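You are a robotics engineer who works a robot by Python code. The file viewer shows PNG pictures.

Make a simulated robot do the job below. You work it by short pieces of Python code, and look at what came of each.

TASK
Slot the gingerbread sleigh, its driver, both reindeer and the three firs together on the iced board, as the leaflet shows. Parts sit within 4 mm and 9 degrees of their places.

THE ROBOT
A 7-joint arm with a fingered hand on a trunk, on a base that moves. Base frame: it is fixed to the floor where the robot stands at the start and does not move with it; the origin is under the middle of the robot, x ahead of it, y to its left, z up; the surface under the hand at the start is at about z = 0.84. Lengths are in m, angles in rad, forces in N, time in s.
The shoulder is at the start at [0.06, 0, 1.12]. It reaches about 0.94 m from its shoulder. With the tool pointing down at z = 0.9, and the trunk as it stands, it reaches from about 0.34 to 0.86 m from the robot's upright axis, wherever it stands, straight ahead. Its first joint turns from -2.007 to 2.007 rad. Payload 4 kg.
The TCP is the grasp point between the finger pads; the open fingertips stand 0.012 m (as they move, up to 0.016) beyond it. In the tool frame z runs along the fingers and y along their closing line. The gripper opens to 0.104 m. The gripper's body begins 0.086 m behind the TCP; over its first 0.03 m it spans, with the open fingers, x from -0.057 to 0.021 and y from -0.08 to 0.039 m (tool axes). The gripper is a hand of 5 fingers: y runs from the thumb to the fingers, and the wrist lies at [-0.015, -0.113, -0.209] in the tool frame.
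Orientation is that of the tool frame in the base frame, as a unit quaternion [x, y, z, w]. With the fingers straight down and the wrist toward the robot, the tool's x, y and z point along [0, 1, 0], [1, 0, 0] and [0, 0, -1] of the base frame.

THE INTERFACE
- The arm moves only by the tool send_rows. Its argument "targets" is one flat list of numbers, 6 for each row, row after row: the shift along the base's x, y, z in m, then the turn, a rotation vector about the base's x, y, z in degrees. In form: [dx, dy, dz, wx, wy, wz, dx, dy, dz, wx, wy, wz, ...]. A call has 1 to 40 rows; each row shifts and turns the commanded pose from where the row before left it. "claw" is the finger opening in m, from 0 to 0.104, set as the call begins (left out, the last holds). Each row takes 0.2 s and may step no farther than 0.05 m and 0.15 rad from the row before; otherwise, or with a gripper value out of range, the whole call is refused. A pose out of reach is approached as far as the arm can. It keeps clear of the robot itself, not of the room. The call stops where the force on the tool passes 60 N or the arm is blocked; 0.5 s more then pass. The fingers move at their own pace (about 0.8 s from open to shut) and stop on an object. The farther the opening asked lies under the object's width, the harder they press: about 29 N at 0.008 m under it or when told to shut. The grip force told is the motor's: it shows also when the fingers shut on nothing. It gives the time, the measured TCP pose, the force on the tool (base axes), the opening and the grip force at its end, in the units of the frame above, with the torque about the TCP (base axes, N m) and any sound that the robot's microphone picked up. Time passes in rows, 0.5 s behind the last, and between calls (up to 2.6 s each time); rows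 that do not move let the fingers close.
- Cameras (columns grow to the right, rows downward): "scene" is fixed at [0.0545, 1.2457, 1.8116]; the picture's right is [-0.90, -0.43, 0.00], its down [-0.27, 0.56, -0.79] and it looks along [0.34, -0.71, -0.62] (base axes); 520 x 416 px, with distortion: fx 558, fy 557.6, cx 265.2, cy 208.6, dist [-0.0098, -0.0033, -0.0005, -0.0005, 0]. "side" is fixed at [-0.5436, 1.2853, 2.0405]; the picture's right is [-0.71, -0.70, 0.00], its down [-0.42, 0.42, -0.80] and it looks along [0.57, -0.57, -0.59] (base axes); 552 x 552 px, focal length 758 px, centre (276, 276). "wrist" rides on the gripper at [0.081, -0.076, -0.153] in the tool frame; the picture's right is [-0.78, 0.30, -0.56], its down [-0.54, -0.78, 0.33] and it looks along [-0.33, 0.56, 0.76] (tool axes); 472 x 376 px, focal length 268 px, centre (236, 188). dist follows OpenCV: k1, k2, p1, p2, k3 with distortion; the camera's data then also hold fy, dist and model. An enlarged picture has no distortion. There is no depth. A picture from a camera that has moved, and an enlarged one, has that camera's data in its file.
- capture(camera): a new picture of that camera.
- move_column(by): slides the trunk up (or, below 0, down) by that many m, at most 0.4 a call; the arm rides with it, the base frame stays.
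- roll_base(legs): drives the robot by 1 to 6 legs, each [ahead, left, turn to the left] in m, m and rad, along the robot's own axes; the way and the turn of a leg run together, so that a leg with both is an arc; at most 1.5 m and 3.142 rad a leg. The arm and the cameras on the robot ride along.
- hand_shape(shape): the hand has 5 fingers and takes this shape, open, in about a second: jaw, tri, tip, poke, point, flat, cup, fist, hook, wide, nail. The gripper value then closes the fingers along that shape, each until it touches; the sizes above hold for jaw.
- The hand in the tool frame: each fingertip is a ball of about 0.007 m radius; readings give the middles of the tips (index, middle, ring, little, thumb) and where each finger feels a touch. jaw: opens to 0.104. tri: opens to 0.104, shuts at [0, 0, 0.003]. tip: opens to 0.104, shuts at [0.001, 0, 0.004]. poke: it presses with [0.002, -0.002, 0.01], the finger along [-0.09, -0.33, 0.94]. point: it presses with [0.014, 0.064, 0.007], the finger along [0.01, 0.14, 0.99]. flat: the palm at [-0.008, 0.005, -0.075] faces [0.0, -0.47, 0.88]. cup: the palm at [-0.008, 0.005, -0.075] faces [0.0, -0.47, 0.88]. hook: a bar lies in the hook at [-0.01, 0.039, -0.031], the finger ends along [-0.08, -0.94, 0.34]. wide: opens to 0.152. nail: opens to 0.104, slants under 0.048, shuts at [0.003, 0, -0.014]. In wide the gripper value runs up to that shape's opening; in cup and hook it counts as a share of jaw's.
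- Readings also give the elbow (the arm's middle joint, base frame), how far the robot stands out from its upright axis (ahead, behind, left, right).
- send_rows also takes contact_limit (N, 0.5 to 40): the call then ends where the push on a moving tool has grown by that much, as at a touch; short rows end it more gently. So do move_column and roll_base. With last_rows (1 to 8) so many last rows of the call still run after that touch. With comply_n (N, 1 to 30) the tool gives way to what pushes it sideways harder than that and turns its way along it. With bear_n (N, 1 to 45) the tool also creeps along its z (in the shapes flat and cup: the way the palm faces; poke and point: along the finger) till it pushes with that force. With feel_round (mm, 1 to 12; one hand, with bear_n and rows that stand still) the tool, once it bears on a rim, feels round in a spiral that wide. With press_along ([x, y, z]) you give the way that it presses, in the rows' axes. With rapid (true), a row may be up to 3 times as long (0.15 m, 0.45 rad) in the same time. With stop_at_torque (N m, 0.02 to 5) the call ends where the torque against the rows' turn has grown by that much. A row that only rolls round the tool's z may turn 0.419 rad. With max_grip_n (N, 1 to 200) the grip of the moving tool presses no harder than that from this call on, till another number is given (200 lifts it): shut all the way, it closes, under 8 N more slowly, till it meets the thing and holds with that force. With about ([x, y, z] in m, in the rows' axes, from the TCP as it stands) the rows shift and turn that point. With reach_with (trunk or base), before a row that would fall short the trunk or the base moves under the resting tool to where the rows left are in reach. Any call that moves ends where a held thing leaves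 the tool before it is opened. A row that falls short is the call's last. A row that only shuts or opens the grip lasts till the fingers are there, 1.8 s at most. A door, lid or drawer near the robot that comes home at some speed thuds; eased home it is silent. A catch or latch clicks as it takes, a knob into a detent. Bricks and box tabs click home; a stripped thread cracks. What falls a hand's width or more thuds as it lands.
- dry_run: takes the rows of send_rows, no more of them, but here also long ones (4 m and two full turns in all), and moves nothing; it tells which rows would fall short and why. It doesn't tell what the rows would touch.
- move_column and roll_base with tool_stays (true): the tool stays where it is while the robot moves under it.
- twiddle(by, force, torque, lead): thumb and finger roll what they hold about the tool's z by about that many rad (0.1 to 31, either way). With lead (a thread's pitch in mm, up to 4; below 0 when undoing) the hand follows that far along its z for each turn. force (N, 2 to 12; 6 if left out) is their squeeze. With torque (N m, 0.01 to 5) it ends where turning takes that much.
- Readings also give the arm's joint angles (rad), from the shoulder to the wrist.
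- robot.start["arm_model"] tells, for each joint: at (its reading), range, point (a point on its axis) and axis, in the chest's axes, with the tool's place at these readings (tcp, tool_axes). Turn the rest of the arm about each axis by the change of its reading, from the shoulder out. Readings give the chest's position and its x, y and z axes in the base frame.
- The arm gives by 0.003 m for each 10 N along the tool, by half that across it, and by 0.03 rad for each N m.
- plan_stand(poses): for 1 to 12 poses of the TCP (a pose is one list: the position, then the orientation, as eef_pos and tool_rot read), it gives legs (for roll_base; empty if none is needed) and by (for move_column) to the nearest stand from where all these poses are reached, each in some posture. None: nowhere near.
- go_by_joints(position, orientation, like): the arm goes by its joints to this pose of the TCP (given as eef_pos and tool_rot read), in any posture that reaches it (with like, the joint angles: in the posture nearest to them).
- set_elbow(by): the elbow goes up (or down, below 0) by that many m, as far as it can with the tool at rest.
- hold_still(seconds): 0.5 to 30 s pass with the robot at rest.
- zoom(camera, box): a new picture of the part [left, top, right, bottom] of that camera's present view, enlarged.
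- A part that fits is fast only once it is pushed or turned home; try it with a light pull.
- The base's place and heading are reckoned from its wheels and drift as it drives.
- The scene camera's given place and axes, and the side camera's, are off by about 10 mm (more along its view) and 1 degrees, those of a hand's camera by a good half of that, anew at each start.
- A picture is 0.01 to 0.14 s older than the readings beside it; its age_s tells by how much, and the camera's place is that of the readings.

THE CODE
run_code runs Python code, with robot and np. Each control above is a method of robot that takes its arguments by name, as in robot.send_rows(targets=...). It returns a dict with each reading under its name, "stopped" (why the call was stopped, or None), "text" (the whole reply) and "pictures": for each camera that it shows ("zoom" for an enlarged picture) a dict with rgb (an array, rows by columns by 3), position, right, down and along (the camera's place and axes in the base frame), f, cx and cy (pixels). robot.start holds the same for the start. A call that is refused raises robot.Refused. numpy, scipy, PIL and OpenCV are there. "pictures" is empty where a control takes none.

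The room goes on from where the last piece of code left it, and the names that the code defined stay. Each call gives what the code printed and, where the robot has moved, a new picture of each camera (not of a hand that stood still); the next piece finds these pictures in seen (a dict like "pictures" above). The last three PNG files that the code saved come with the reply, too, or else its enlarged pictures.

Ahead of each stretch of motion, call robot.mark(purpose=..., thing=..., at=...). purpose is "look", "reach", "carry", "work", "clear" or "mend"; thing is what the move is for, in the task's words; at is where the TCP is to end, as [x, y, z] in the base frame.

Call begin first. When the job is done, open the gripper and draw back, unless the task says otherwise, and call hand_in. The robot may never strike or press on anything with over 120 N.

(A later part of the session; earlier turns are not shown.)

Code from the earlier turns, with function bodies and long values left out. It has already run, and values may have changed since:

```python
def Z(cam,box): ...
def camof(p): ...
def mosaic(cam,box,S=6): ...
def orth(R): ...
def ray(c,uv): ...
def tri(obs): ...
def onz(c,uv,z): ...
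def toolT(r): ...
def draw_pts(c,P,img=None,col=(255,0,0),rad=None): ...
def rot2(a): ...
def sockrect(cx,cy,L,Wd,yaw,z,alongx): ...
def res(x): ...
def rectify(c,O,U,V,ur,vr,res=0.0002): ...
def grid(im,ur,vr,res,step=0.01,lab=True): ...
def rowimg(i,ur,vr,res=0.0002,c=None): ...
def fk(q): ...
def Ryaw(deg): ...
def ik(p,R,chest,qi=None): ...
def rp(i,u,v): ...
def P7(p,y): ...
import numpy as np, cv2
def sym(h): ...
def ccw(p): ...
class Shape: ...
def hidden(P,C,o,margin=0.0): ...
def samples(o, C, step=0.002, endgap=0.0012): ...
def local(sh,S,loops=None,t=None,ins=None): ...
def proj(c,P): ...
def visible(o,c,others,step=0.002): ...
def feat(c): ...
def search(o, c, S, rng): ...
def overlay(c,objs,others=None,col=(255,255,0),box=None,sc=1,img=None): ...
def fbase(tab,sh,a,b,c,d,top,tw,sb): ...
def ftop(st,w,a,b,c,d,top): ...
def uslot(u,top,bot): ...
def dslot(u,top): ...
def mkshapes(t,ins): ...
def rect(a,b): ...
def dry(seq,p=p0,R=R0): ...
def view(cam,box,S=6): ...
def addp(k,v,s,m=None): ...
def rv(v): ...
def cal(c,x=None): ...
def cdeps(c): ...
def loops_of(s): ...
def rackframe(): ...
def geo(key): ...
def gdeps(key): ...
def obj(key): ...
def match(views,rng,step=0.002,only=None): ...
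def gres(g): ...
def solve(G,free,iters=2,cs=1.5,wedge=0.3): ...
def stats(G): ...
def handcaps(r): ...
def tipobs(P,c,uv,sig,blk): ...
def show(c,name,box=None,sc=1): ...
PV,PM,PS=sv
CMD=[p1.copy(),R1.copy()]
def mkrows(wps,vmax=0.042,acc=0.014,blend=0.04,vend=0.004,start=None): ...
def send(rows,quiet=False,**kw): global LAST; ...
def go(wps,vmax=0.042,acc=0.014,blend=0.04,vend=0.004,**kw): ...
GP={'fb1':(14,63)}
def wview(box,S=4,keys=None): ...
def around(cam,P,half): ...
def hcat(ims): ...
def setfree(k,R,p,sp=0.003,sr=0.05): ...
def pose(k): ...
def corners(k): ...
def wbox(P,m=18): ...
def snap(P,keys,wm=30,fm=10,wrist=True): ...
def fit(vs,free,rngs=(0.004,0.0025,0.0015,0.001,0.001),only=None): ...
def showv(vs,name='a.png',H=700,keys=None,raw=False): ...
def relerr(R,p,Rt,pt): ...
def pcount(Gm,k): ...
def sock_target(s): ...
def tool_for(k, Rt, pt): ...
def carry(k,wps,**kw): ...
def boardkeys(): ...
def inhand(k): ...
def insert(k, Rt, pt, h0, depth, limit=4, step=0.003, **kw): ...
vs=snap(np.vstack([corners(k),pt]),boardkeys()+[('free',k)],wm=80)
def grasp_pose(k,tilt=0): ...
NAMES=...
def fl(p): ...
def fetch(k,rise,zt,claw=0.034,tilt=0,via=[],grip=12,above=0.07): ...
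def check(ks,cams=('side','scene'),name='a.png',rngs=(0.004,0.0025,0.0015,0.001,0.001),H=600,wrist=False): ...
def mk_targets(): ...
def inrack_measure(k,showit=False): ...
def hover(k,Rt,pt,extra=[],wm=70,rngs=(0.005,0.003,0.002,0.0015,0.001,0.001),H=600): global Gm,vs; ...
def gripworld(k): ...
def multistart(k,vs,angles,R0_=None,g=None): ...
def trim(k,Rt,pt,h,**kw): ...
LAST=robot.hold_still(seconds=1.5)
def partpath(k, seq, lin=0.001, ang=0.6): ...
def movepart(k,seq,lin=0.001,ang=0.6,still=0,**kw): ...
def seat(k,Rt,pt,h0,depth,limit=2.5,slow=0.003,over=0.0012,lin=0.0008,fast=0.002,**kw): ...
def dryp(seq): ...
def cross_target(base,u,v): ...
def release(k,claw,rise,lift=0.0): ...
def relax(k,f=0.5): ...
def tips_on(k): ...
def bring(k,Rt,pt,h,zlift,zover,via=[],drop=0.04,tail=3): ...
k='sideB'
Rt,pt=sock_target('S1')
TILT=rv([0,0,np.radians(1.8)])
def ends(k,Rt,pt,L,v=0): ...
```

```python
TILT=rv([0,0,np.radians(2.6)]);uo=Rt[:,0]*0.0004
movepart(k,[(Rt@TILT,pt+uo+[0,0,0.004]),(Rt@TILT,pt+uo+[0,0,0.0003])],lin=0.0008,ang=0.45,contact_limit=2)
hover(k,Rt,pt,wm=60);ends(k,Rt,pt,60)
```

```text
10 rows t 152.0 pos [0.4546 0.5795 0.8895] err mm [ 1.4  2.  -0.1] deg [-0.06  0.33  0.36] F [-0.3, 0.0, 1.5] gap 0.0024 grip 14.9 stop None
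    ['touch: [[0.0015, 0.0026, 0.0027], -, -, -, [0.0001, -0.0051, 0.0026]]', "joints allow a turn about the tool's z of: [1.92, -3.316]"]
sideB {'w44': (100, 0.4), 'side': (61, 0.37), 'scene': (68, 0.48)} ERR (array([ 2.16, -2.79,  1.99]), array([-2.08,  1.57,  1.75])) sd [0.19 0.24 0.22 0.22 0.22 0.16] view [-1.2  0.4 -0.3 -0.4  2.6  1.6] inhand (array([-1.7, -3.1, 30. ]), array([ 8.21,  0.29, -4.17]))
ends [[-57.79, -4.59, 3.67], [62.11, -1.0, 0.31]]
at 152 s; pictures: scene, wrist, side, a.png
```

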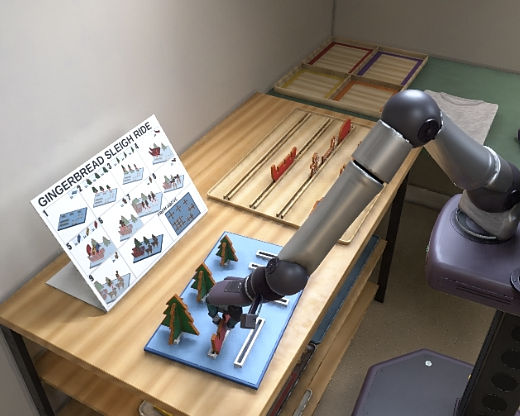

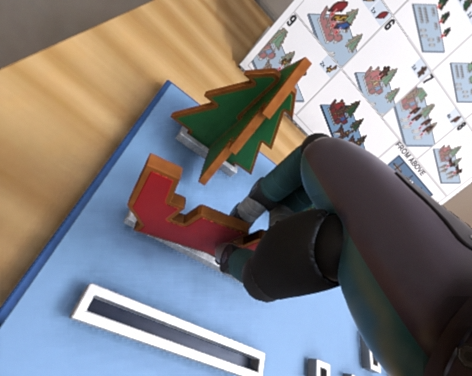

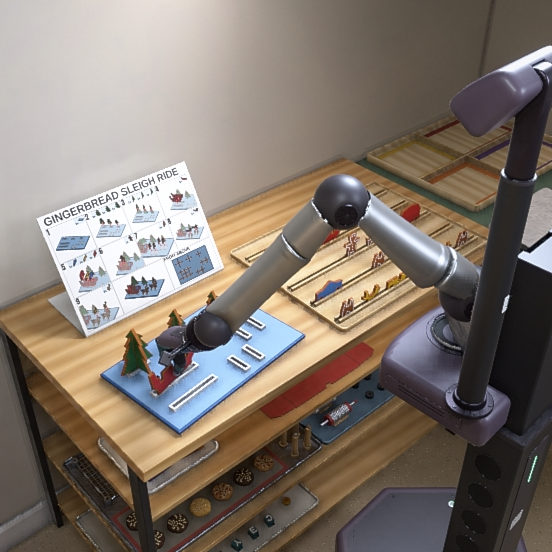

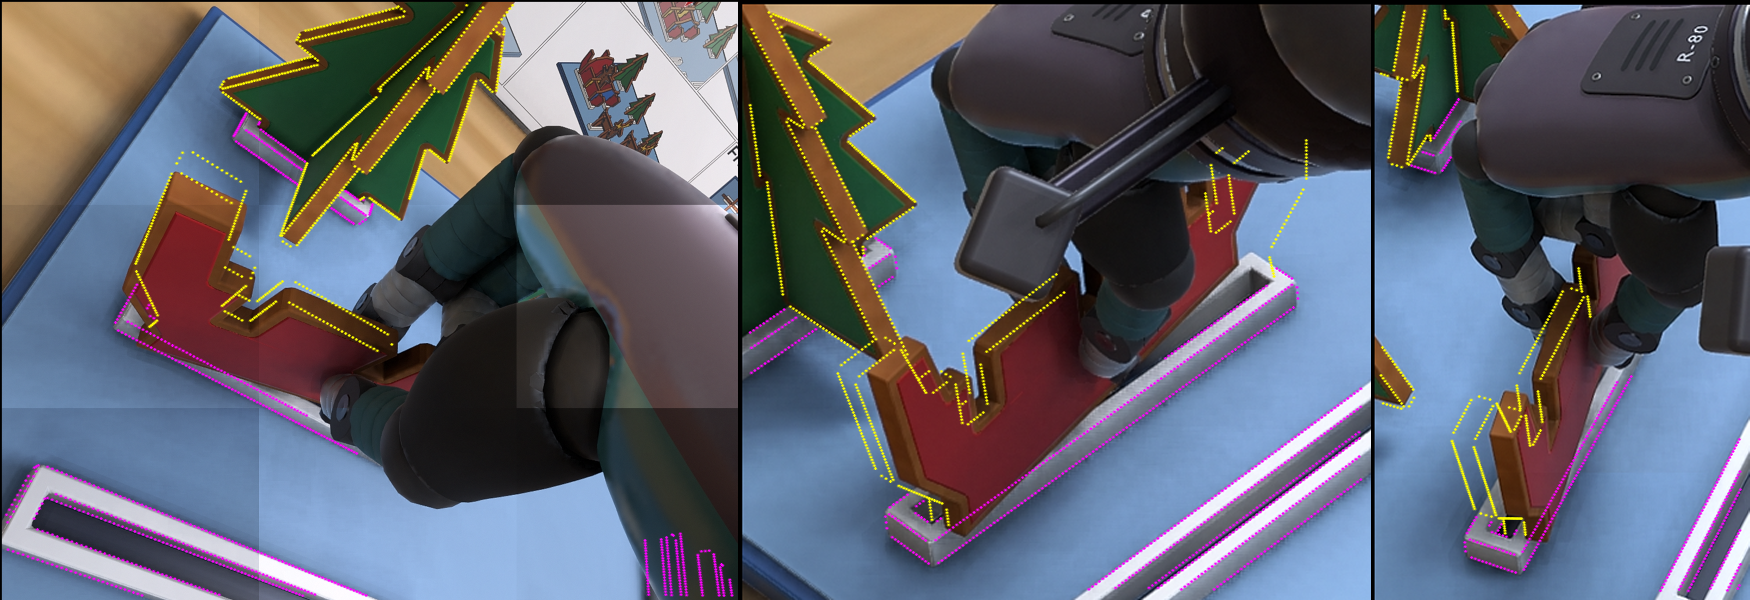

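```python
def multistart(k,vs,rots,R0_,g):
    R=R0_;gl=np.array([*GP[k],0])/1000;best=None
    for a in rots:
        Rn=R@rv(np.radians(a));setfree(k,Rn,g-Rn@gl,sr=0.1)
        for c in vs:
            if 'id' in c: PV[c['id']][:]=0
        Gm,sd=fit(vs,[k],(0.004,0.0025,0.0015,0.001,0.001))
        sc=sum((np.abs(gres(g_))<1.5).sum() for g_ in Gm if g_['key']==('free',k))
        if best is None or sc>best[0]: best=(sc,a,pose(k),[PV[c['id']].copy() for c in vs if 'id' in c])
    setfree(k,*best[2])
    for c,v in zip([c for c in vs if 'id' in c],best[3]): PV[c['id']][:]=v
    Gm,sd=fit(vs,[k],(0.001,0.001));print('best',best[:2],pcount(Gm,k));return Gm
Gm=multistart(k,vs,[(0,6,1),(0,8,1),(0,10,1)],Rt,pt+np.array([0,0,0.025])-Rt[:,0]*0.002)
print(relerr(*pose(k),Rt,pt),inhand(k));ends(k,Rt,pt,60);tips_on(k);print(LAST['text']);showv(vs)
```

```text
best (np.int64(873), (0, 10, 1)) {'w44': (296, 0.07), 'side': (425, 0.09), 'scene': (260, 0.17)}
(array([-0.48,  1.05,  0.65]), array([-1.  , 10.36,  0.01])) (array([ 0.9, -1.5, 26.2]), array([  7.  ,   2.53, -12.84]))
ends [[-59.5, 1.14, 11.44], [58.54, 0.97, -10.14]]
tips in part frame [[-2.6 22.6 -6.6]
 [-3.3 21.9 10. ]] [0.0022, 0.0058, 0.0042] [-0.0007, -0.0105, 0.003] ['touch: [[0.0015, 0.0026, 0.0027], -, -, -, [0.0001, -0.0051, 0.0026]]']
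touch [[-2.7 23.7 -3.1]
 [-3.  22.9  4.6]]
clock: 152.0
eef_pos: [0.4546, 0.5795, 0.8895]
tool_rot: [0.699, 0.713, 0.025, 0.048]
ft_force: [-0.3, 0.0, 1.5]
ft_torque: [0.0, 0.01, 0.0]
finger_gap: 0.0024
grip_force: 14.9
shape: tip
fingertips: [[0.0022, 0.0058, 0.0042], [-0.0095, -0.0019, -0.059], [-0.0267, -0.0048, -0.0659], [-0.0373, -0.0049, -0.0711], [-0.0007, -0.0105, 0.003]]
touch: [[0.0015, 0.0026, 0.0027], -, -, -, [0.0001, -0.0051, 0.0026]]
joint angles: [-0.887, 0.871, 0.037, 1.527, 1.881, -0.637, -1.241]
elbow: [0.1808, 0.3753, 1.3468]
joints allow a turn about the tool's z of: [1.92, -3.316]
trunk travel left (down, up): [-0.7, 0.29]
robot x, y, heading: [-0.0496, 0.1674, 0.0]
stands out: [0.538, 0.276, 0.458, 0.276]
chest position: [-0.0494, 0.1708, 1.121]
chest axes: [[1.0, -0.0008, -0.0012], [0.0008, 1.0, -0.002], [0.0012, 0.002, 1.0]]
at 152 s; pictures: none, as the robot has not moved
```

```python
robot.mark(purpose='mend',thing=NAMES[k],at=fl(CMD[0]+[0,0,0.004]))
Rr,pp_=pose(k)
movepart(k,[(Rr,pp_+[0,0,0.004])],lin=0.0014,still=2,max_grip_n=11)
def hover2(k,Rt,pt,rots,wm=60,extra=[]):
    global vs,Gm
    vs=snap(np.vstack([corners(k),pt]),boardkeys()+[('free',k)],wm=wm,fm=14)
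    Gm=multistart(k,vs,rots,pose(k)[0],gripworld(k));print('ERR',relerr(*pose(k),Rt,pt),'inhand',inhand(k));showv(vs,H=600)
hover2(k,Rt,pt,[(0,a,0) for a in (3,0,-3,-6,-9,-12)]);ends(k,Rt,pt,60);tips_on(k)
```

```text
5 rows t 153.0 pos [0.4551 0.5786 0.8935] err mm [ 1.9  1.1 -0.1] deg [-0.06  0.33  0.36] F [-1.0, 0.0, -0.4] gap 0.0021 grip 11.3 stop None
    ['mean force: [-0.4, -0.31, -0.31]', 'touch: [[0.001, 0.0025, 0.003], -, -, -, [0.0003, -0.0055, 0.0033]]', "joints allow a turn about the tool's z of: [1.92, -3.316]"]
best (np.int64(889), (0, -3, 0)) {'w45': (312, 0.07), 'side': (446, 0.11), 'scene': (250, 0.16)}
ERR (array([0.48, 3.37, 0.69]), array([0.81, 6.12, 2.02])) inhand (array([-0. , -1.6, 27.9]), array([ 5.23,  0.33, -8.67]))
ends [[-59.14, 1.22, 7.07], [60.1, 5.53, -5.69]]
tips in part frame [[-0.8 25.  -7.3]
 [-2.5 23.6  8.8]] [0.0008, 0.0059, 0.0034] [0.0001, -0.0104, 0.0034] ['touch: [[0.001, 0.0025, 0.003], -, -, -, [0.0003, -0.0055, 0.0033]]']
touch [[-1.5 25.1 -4. ]
 [-2.  24.1  4. ]]
at 153 s; pictures: scene, wrist, side, a.png
```

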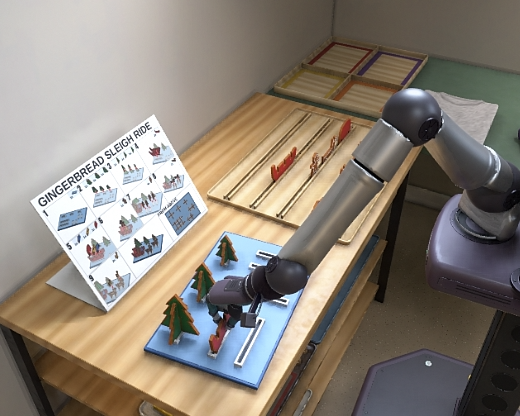

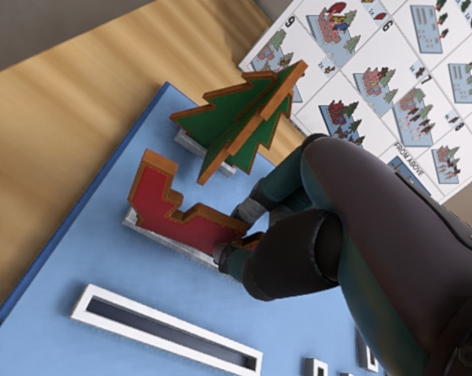

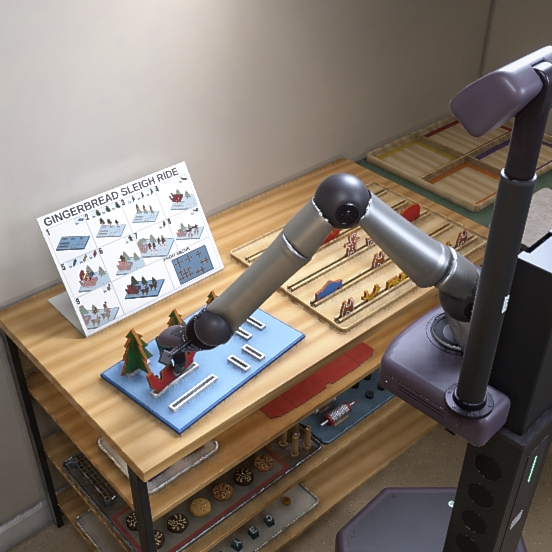

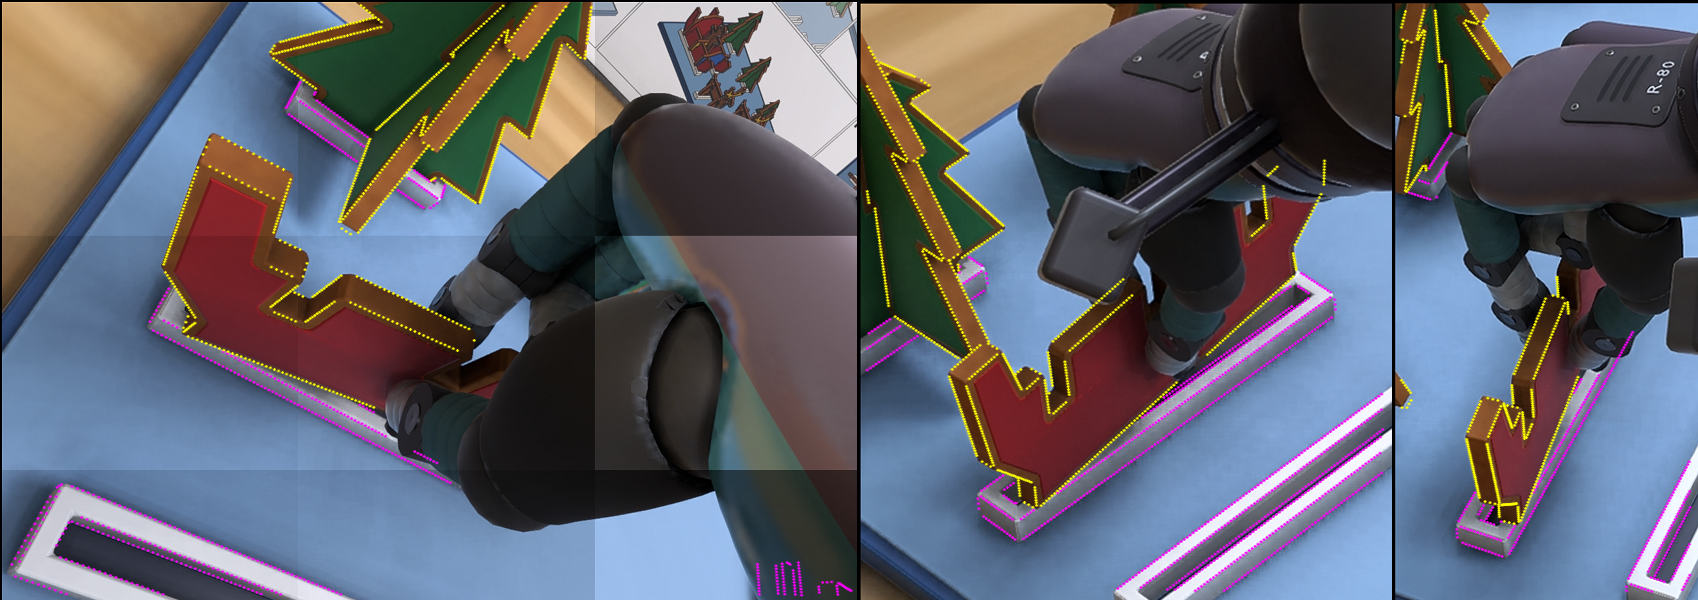

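```python
Rr,pp_=pose(k)
movepart(k,[(Rr,pp_+[0,0,0.003])],lin=0.0015,still=3)
hover2(k,Rt,pt,[(0,a,0) for a in (2,-1,-4,-7)]);ends(k,Rt,pt,60)
# true bottom of the part from these views
sv=PV['sh_side'].copy();ps=PS['sh_side'].copy();PS['sh_side']=np.full_like(ps,1e-5);PM['sh_side']=sv.copy();PS['sh_side'][[0,1,-2,-1]]=0.002
Gm,sd=fit(vs,[k,'sh_side'],(0.0015,0.001,0.001));print(PV['sh_side'][[0,1,-2,-1]]*1000,pcount(Gm,k));PV['sh_side'][:]=sv;PS['sh_side']=ps
Gm,sd=fit(vs,[k],(0.001,0.001))
```

```text
5 rows t 154.1 pos [0.4533 0.5796 0.896 ] err mm [ 0.1  2.1 -0.6] deg [-0.06  0.33  0.36] F [0.2, -1.0, 0.0] gap 0.0019 grip 10.8 stop None
    ['mean force: [-0.33, -0.38, -0.46]', 'touch: [[0.003, 0.0024, 0.0039], -, -, -, [0.0012, -0.0043, 0.0031]]', "joints allow a turn about the tool's z of: [1.92, -0.698]"]
best (np.int64(857), (0, 2, 0)) {'w46': (305, 0.07), 'side': (385, 0.09), 'scene': (253, 0.16)}
ERR (array([-0.88,  5.51, -0.05]), array([-0.26, 14.28,  1.56])) inhand (array([ 1.4, -1.1, 28.8]), array([  6.14,   1.2 , -16.82]))
ends [[-59.01, 3.93, 14.75], [57.24, 7.09, -14.85]]
[ 59.8903  -0.2109 -59.6373  -0.2659] {'w46': (300, 0.07), 'side': (387, 0.1), 'scene': (254, 0.17)}
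at 154 s; pictures: scene, wrist, side, a.png
```

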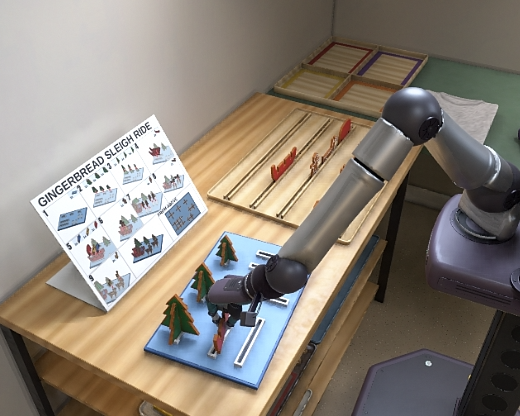

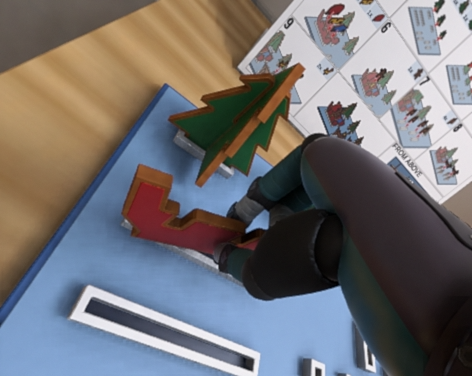

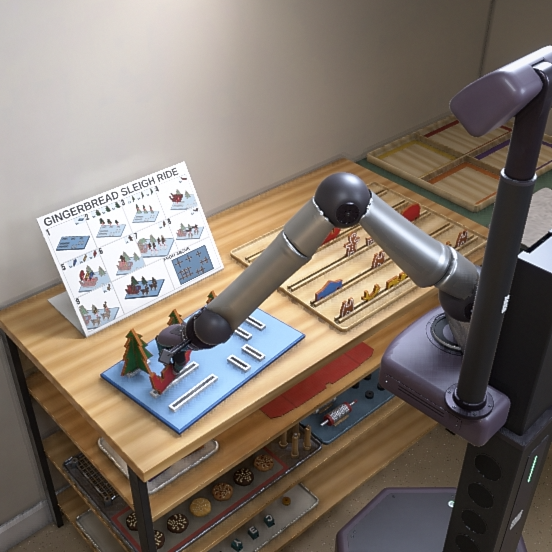

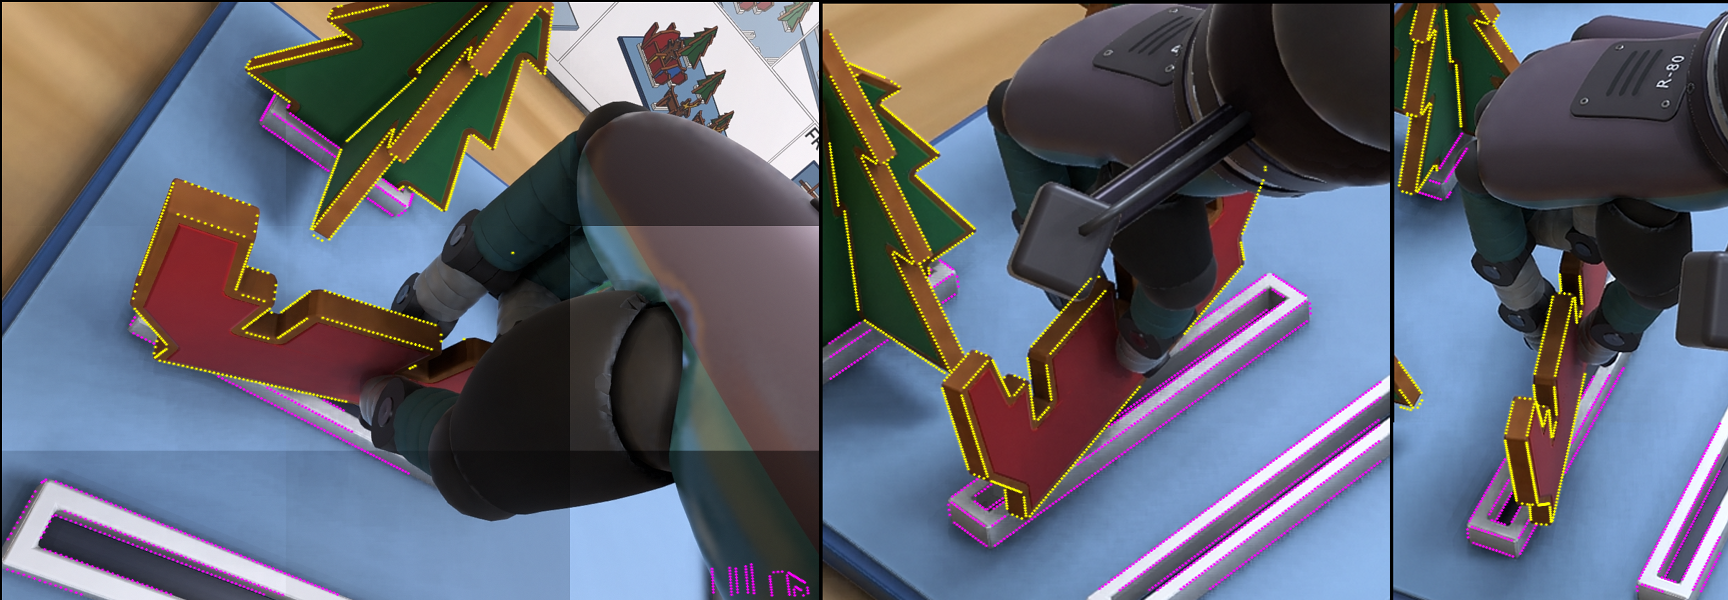

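```python
tips_on(k)
for i in range(2):
    LAST=robot.hold_still(seconds=0.5);print(LAST['clock'],LAST['ft_force'],LAST['grip_force'])
    hover2(k,Rt,pt,[(0,a,0) for a in (6,3,0,-4,-8,-12,-16,-20)]);tips_on(k)
```

```text
tips in part frame [[-3.8 24.7 -5.6]
 [-4.3 23.8 11.2]] [0.0044, 0.0059, 0.0041] [0.0001, -0.0104, 0.0034] ['touch: [[0.003, 0.0024, 0.0039], -, -, -, [0.0012, -0.0043, 0.0031]]']
touch [[-3.5 24.6 -1.9]
 [-3.6 24.7  5.1]]
154.6 [0.0, -0.7, 0.3] 10.6
best (np.int64(879), (0, -4, 0)) {'w47': (308, 0.07), 'side': (417, 0.1), 'scene': (258, 0.16)}
ERR (array([-1.22,  5.61,  0.37]), array([-1.47, 12.59,  1.23])) inhand (array([ 1.7, -1.5, 28.6]), array([  7.4 ,   1.41, -15.14]))
tips in part frame [[-3.8 24.7 -5.4]
 [-4.2 24.3 11.7]] [0.0044, 0.0059, 0.0041] [0.0004, -0.0106, 0.0024] ['touch: [[0.0031, 0.0025, 0.004], -, -, -, [0.0018, -0.0046, 0.0026]]']
touch [[-3.5 24.4 -1.8]
 [-4.  24.9  5.5]]
155.1 [-0.9, 0.9, -0.1] 11.4
best (np.int64(887), (0, 0, 0)) {'w48': (311, 0.07), 'side': (421, 0.09), 'scene': (261, 0.17)}
ERR (array([-1.56,  5.4 ,  0.29]), array([-0.89, 11.33,  0.89])) inhand (array([ 2. , -1.4, 28.9]), array([  6.85,   1.69, -13.85]))
tips in part frame [[-3.7 24.8 -5.4]
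 [-3.8 24.3 11.1]] [0.0044, 0.0059, 0.0041] [0.0006, -0.0101, 0.0028] ['touch: [[0.0036, 0.0014, 0.004], -, -, -, [0.0017, -0.0046, 0.003]]']
touch [[-4.  24.4 -0.9]
 [-3.6 24.7  5.5]]
at 155 s; pictures: scene, wrist, side, a.png
```

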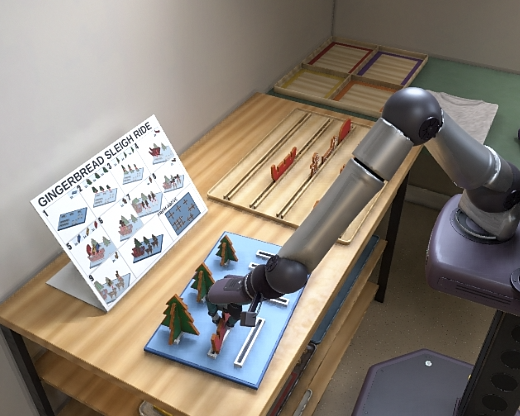

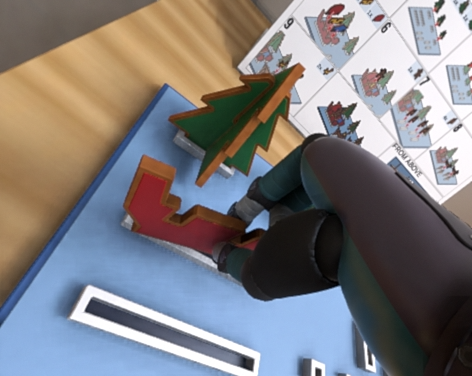

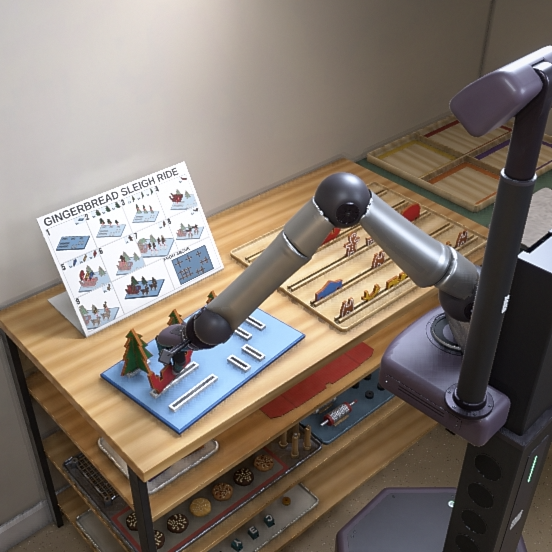

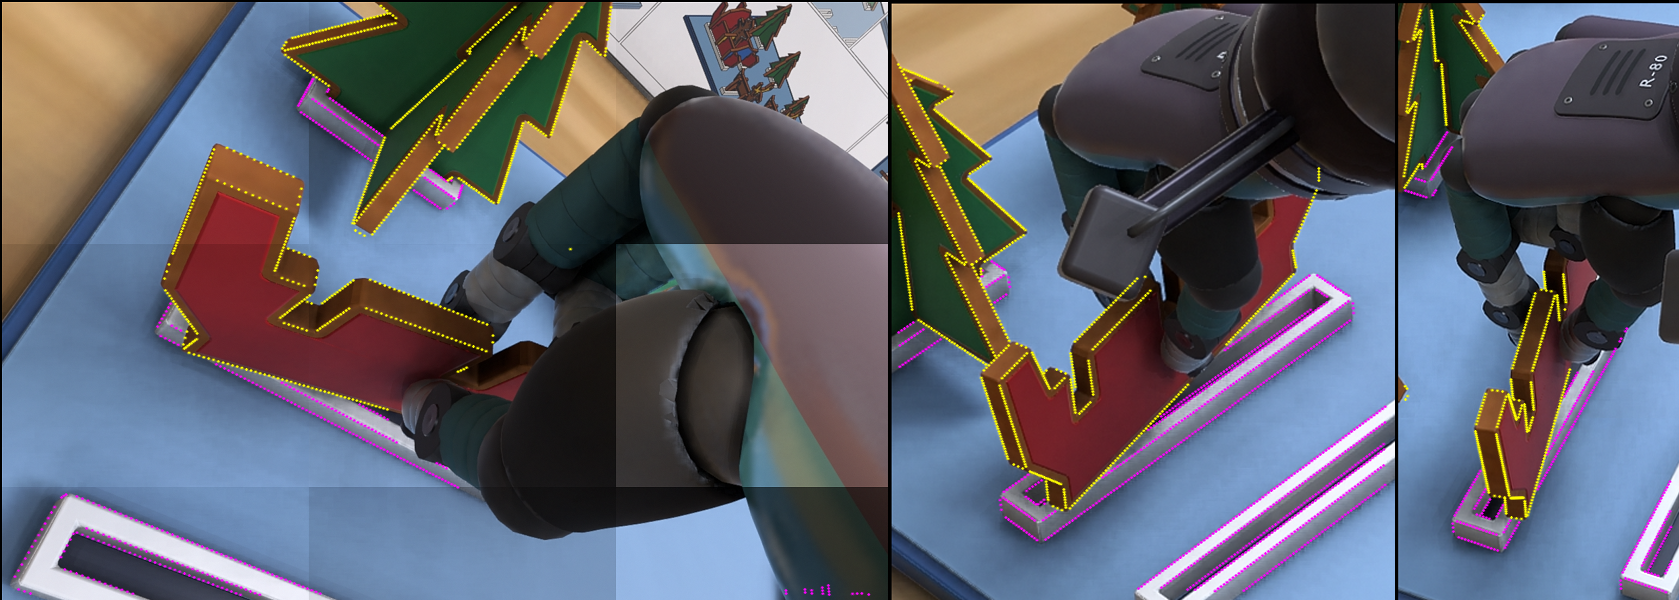

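```python
def tilted(Rt,yaw,tilt): return Rt@rv([0,np.radians(yaw),0])@rv([0,0,np.radians(tilt)])
movepart(k,[(tilted(Rt,2,5),pt+Rt[:,0]*0.0025+[0,0,0.009])],lin=0.001,ang=1.0,still=1)
hover2(k,Rt,pt,[(0,a,0) for a in (6,3,0,-4,-8,-12)]);ends(k,Rt,pt,60);tips_on(k)
```

```text
12 rows t 157.7 pos [0.4553 0.5788 0.8996] err mm [ 2.4  3.  -0.5] deg [-0.12  0.23  0.51] F [0.8, 0.0, -0.2] gap 0.0015 grip 11.7 stop None
    ['touch: [[0.0042, 0.0022, 0.0036], -, -, -, [0.0031, -0.005, 0.0037]]', "joints allow a turn about the tool's z of: [1.571, -1.396]"]
best (np.int64(987), (0, -4, 0)) {'w49': (311, 0.07), 'side': (445, 0.09), 'scene': (330, 0.1)}
ERR (array([1.16, 9.25, 0.49]), array([ 1.4 , -7.32,  3.89])) inhand (array([ 3.2, -2.1, 28.4]), array([ 6.16,  2.3 , -4.41]))
ends [[-58.21, 5.28, -7.2], [60.54, 13.22, 8.18]]
tips in part frame [[-4.9 24.5 -7.6]
 [-4.7 24.3  8.6]] [0.0044, 0.0059, 0.0041] [0.0031, -0.0102, 0.0027] ['touch: [[0.0042, 0.0022, 0.0036], -, -, -, [0.0031, -0.005, 0.0037]]']
touch [[-4.9 24.6 -3.9]
 [-4.3 23.8  3.3]]
at 158 s; pictures: scene, wrist, side, a.png
```

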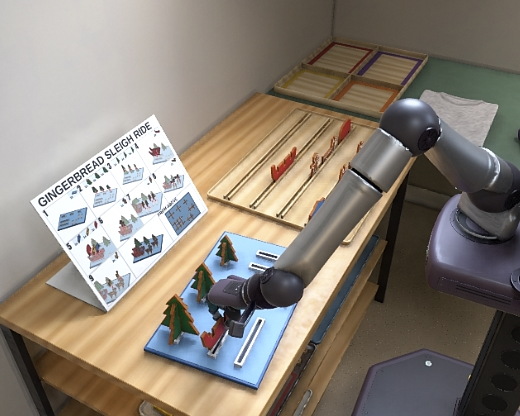

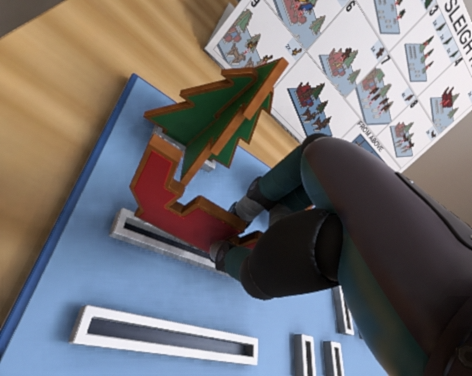

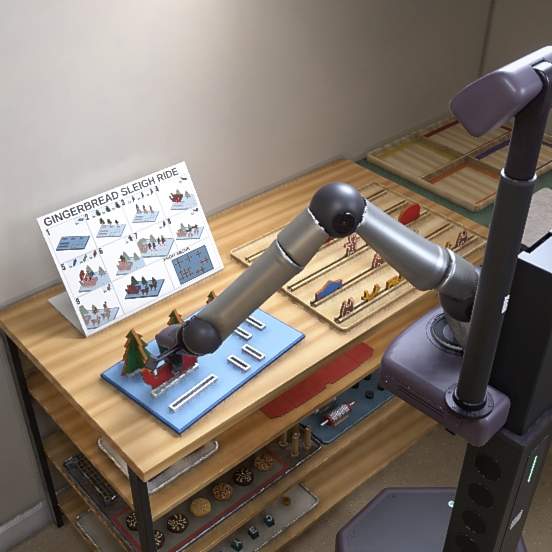

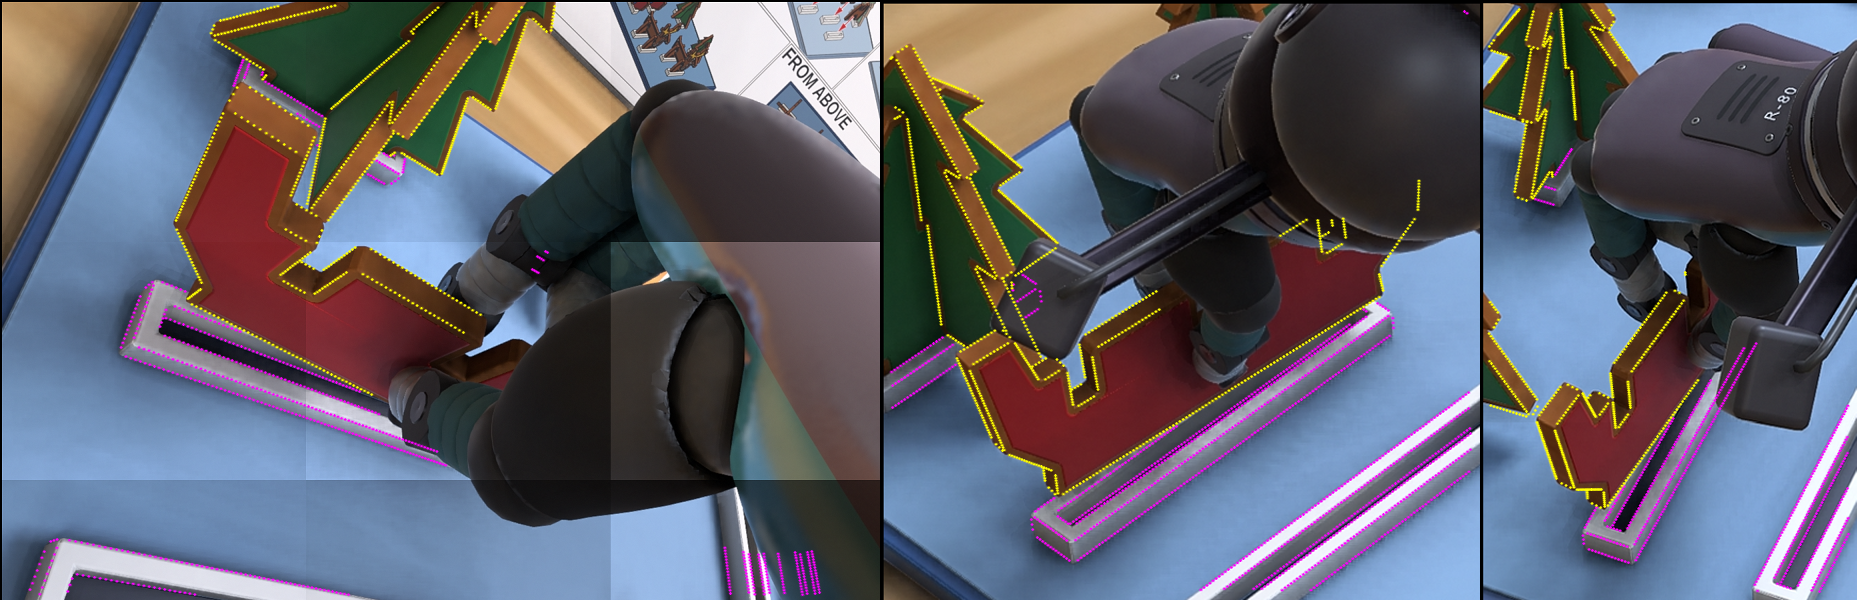

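```python
movepart(k,[(tilted(Rt,0,4.5),pt+Rt[:,0]*0.002+[0,0,0.0078])],lin=0.001,ang=0.9,still=2)
hover2(k,Rt,pt,[(0,a,0) for a in (8,4,0,-4)]);ends(k,Rt,pt,60);tips_on(k)
```

```text
11 rows t 160.1 pos [0.4564 0.5779 0.8974] err mm [ 2.1  2.7 -1.3] deg [0.19 0.13 0.3 ] F [0.6, 0.6, -0.2] gap 0.0015 grip 10.8 stop None
    ['mean force: [-0.2, 0.35, -0.27]', 'touch: [[0.0042, 0.002, 0.0034], -, -, -, [0.0024, -0.0049, 0.0029]]', "joints allow a turn about the tool's z of: [1.745, -1.222]"]
best (np.int64(1030), (0, 0, 0)) {'w50': (311, 0.1), 'side': (459, 0.07), 'scene': (385, 0.14)}
ERR (array([ 1.94,  7.23, -0.97]), array([ 0.1 , -0.39,  4.37])) inhand (array([ 3.4, -1.2, 29. ]), array([ 6.09,  2.41, -4.  ]))
ends [[-57.89, 2.67, -1.39], [61.76, 11.8, -0.56]]
tips in part frame [[-4.4 24.4 -6.8]
 [-4.2 24.1  9.4]] [0.0044, 0.0059, 0.0041] [0.0031, -0.0102, 0.0027] ['touch: [[0.0042, 0.002, 0.0034], -, -, -, [0.0024, -0.0049, 0.0029]]']
touch [[-4.5 24.7 -2.8]
 [-3.1 24.5  4.2]]
at 160 s; pictures: scene, wrist, side, a.png
```

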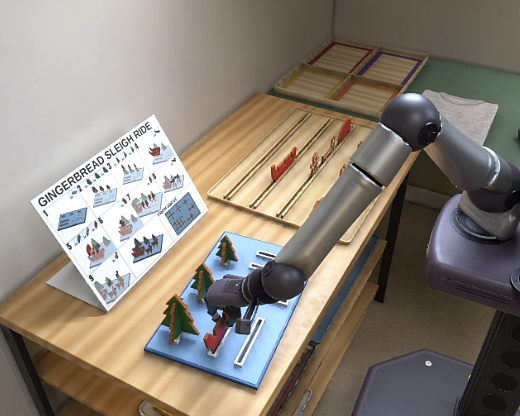

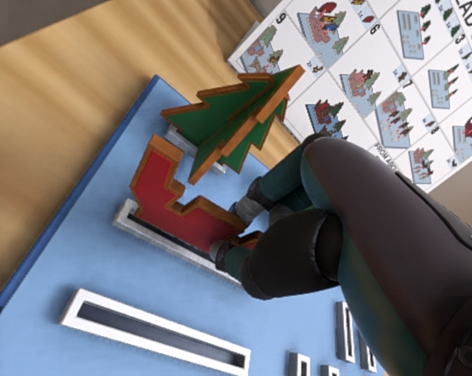

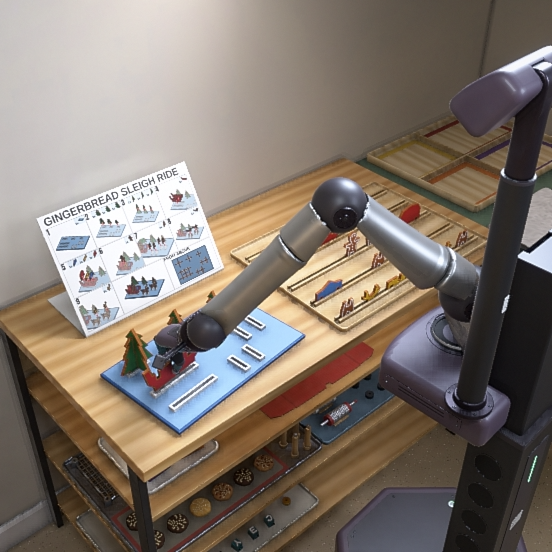

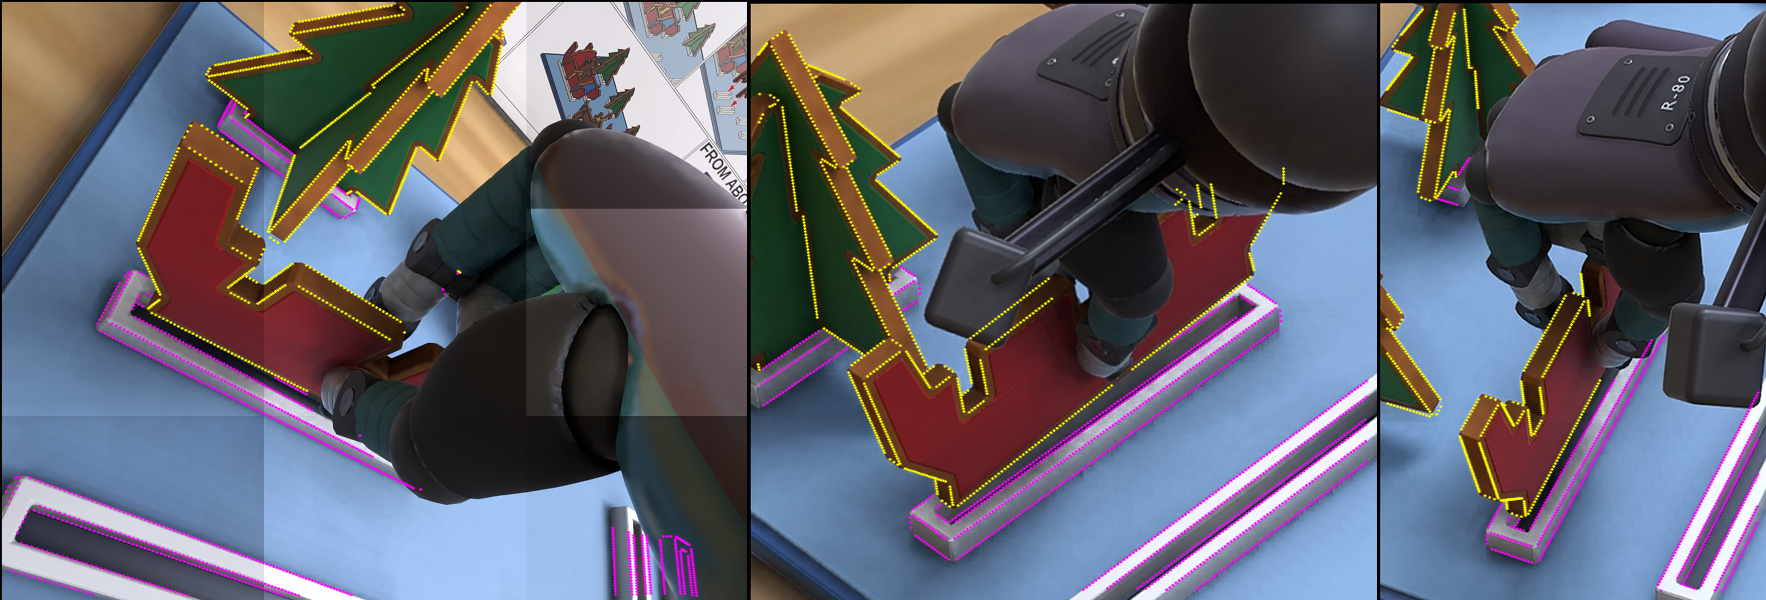

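```python
movepart(k,[(tilted(Rt,0,4.4),pt+Rt[:,0]*0.0015+[0,0,0.0068])],lin=0.0006,ang=0.5,still=1)
hover(k,Rt,pt,wm=60);ends(k,Rt,pt,60)
```

```text
3 rows t 160.7 pos [0.4566 0.5778 0.8971] err mm [ 3.3  2.2 -1.2] deg [ 0.13 -0.04  0.23] F [-0.8, 0.3, 0.1] gap 0.0015 grip 11.4 stop None
    ['touch: [[0.0039, 0.0024, 0.0041], -, -, -, [0.0031, -0.0048, 0.003]]', "joints allow a turn about the tool's z of: [1.745, -1.222]"]
sideB {'w51': (312, 0.1), 'side': (462, 0.09), 'scene': (390, 0.13)} ERR (array([ 1.49,  6.92, -0.26]), array([0.06, 0.14, 4.27])) sd [0.06 0.07 0.09 0.05 0.05 0.04] view [-1.2  0.7 -0.   0.3  1.2 -0.6] inhand (array([ 3.4, -1. , 28.9]), array([ 6.03,  2.55, -4.13]))
ends [[-58.35, 2.45, -0.11], [61.32, 11.4, -0.4]]
at 161 s; pictures: scene, wrist, side, a.png
```

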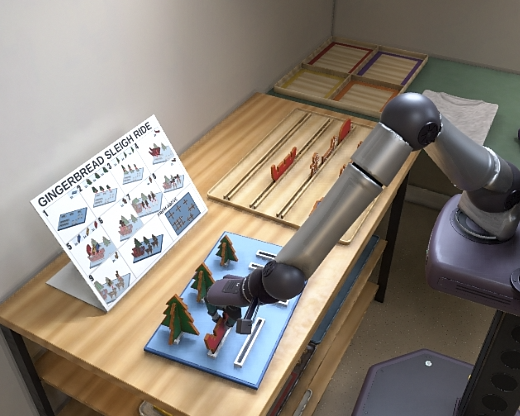

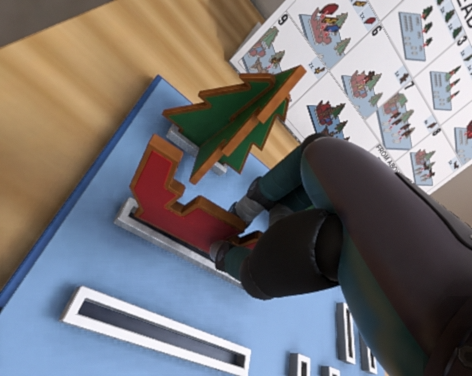

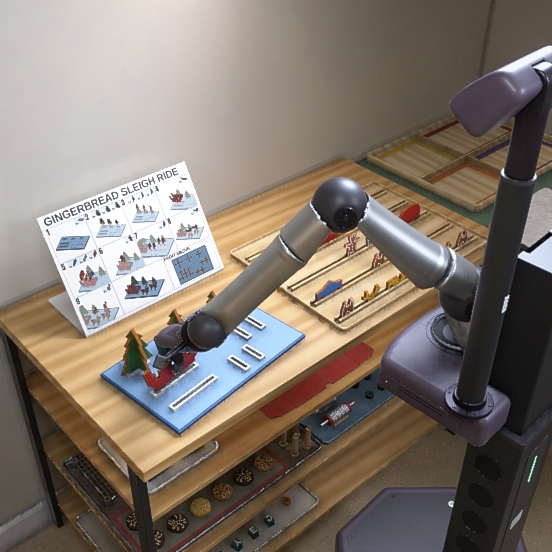

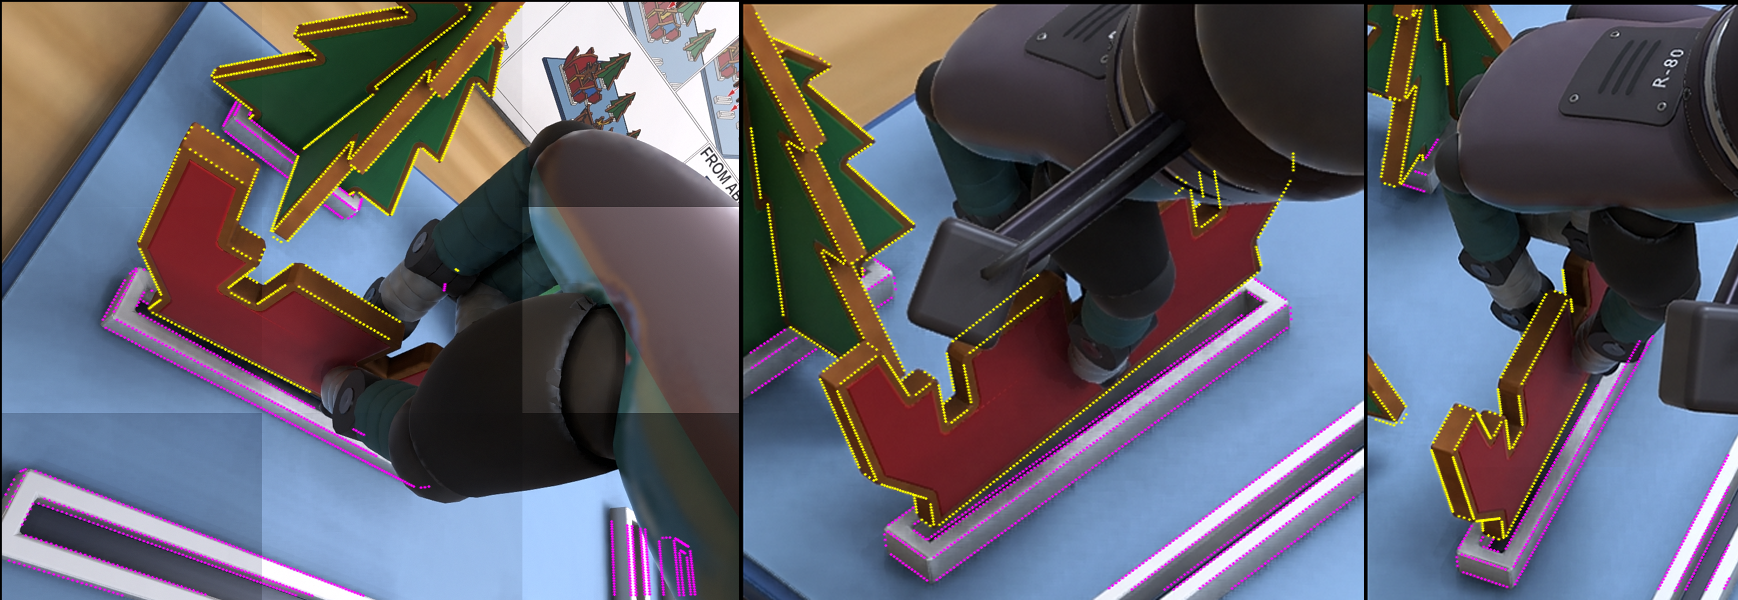

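```python
robot.mark(purpose='carry',thing=NAMES[k],at=fl(CMD[0]-[0,0,0.016]))
Rr,pp_=pose(k)
movepart(k,[(Rr,pp_+Rt[:,2]*0.0002-[0,0,0.005])],lin=0.00085,contact_limit=2)
hover(k,Rt,pt,wm=60);ends(k,Rt,pt,60)
```

```text
6 rows t 162.1 pos [0.4547 0.579  0.8929] err mm [ 1.6  3.4 -0.4] deg [ 0.13 -0.04  0.23] F [0.4, 0.0, -0.5] gap 0.0017 grip 11.2 stop None
    ['touch: [[0.0041, 0.002, 0.0041], -, -, -, [0.0031, -0.0053, 0.0028]]', "joints allow a turn about the tool's z of: [1.745, -1.222]"]
sideB {'w52': (315, 0.09), 'side': (456, 0.11), 'scene': (383, 0.15)} ERR (array([ 0.2 ,  2.31, -0.12]), array([-0.02,  1.49,  1.3 ])) sd [0.06 0.07 0.09 0.05 0.05 0.04] view [-0.7  0.3 -0.8 -0.1  1.7  2.1] inhand (array([ 4.7, -0.9, 28.4]), array([ 6.14,  5.59, -5.33]))
ends [[-59.77, 0.95, 1.44], [60.16, 3.67, -1.68]]
at 162 s; pictures: scene, wrist, side, a.png
```

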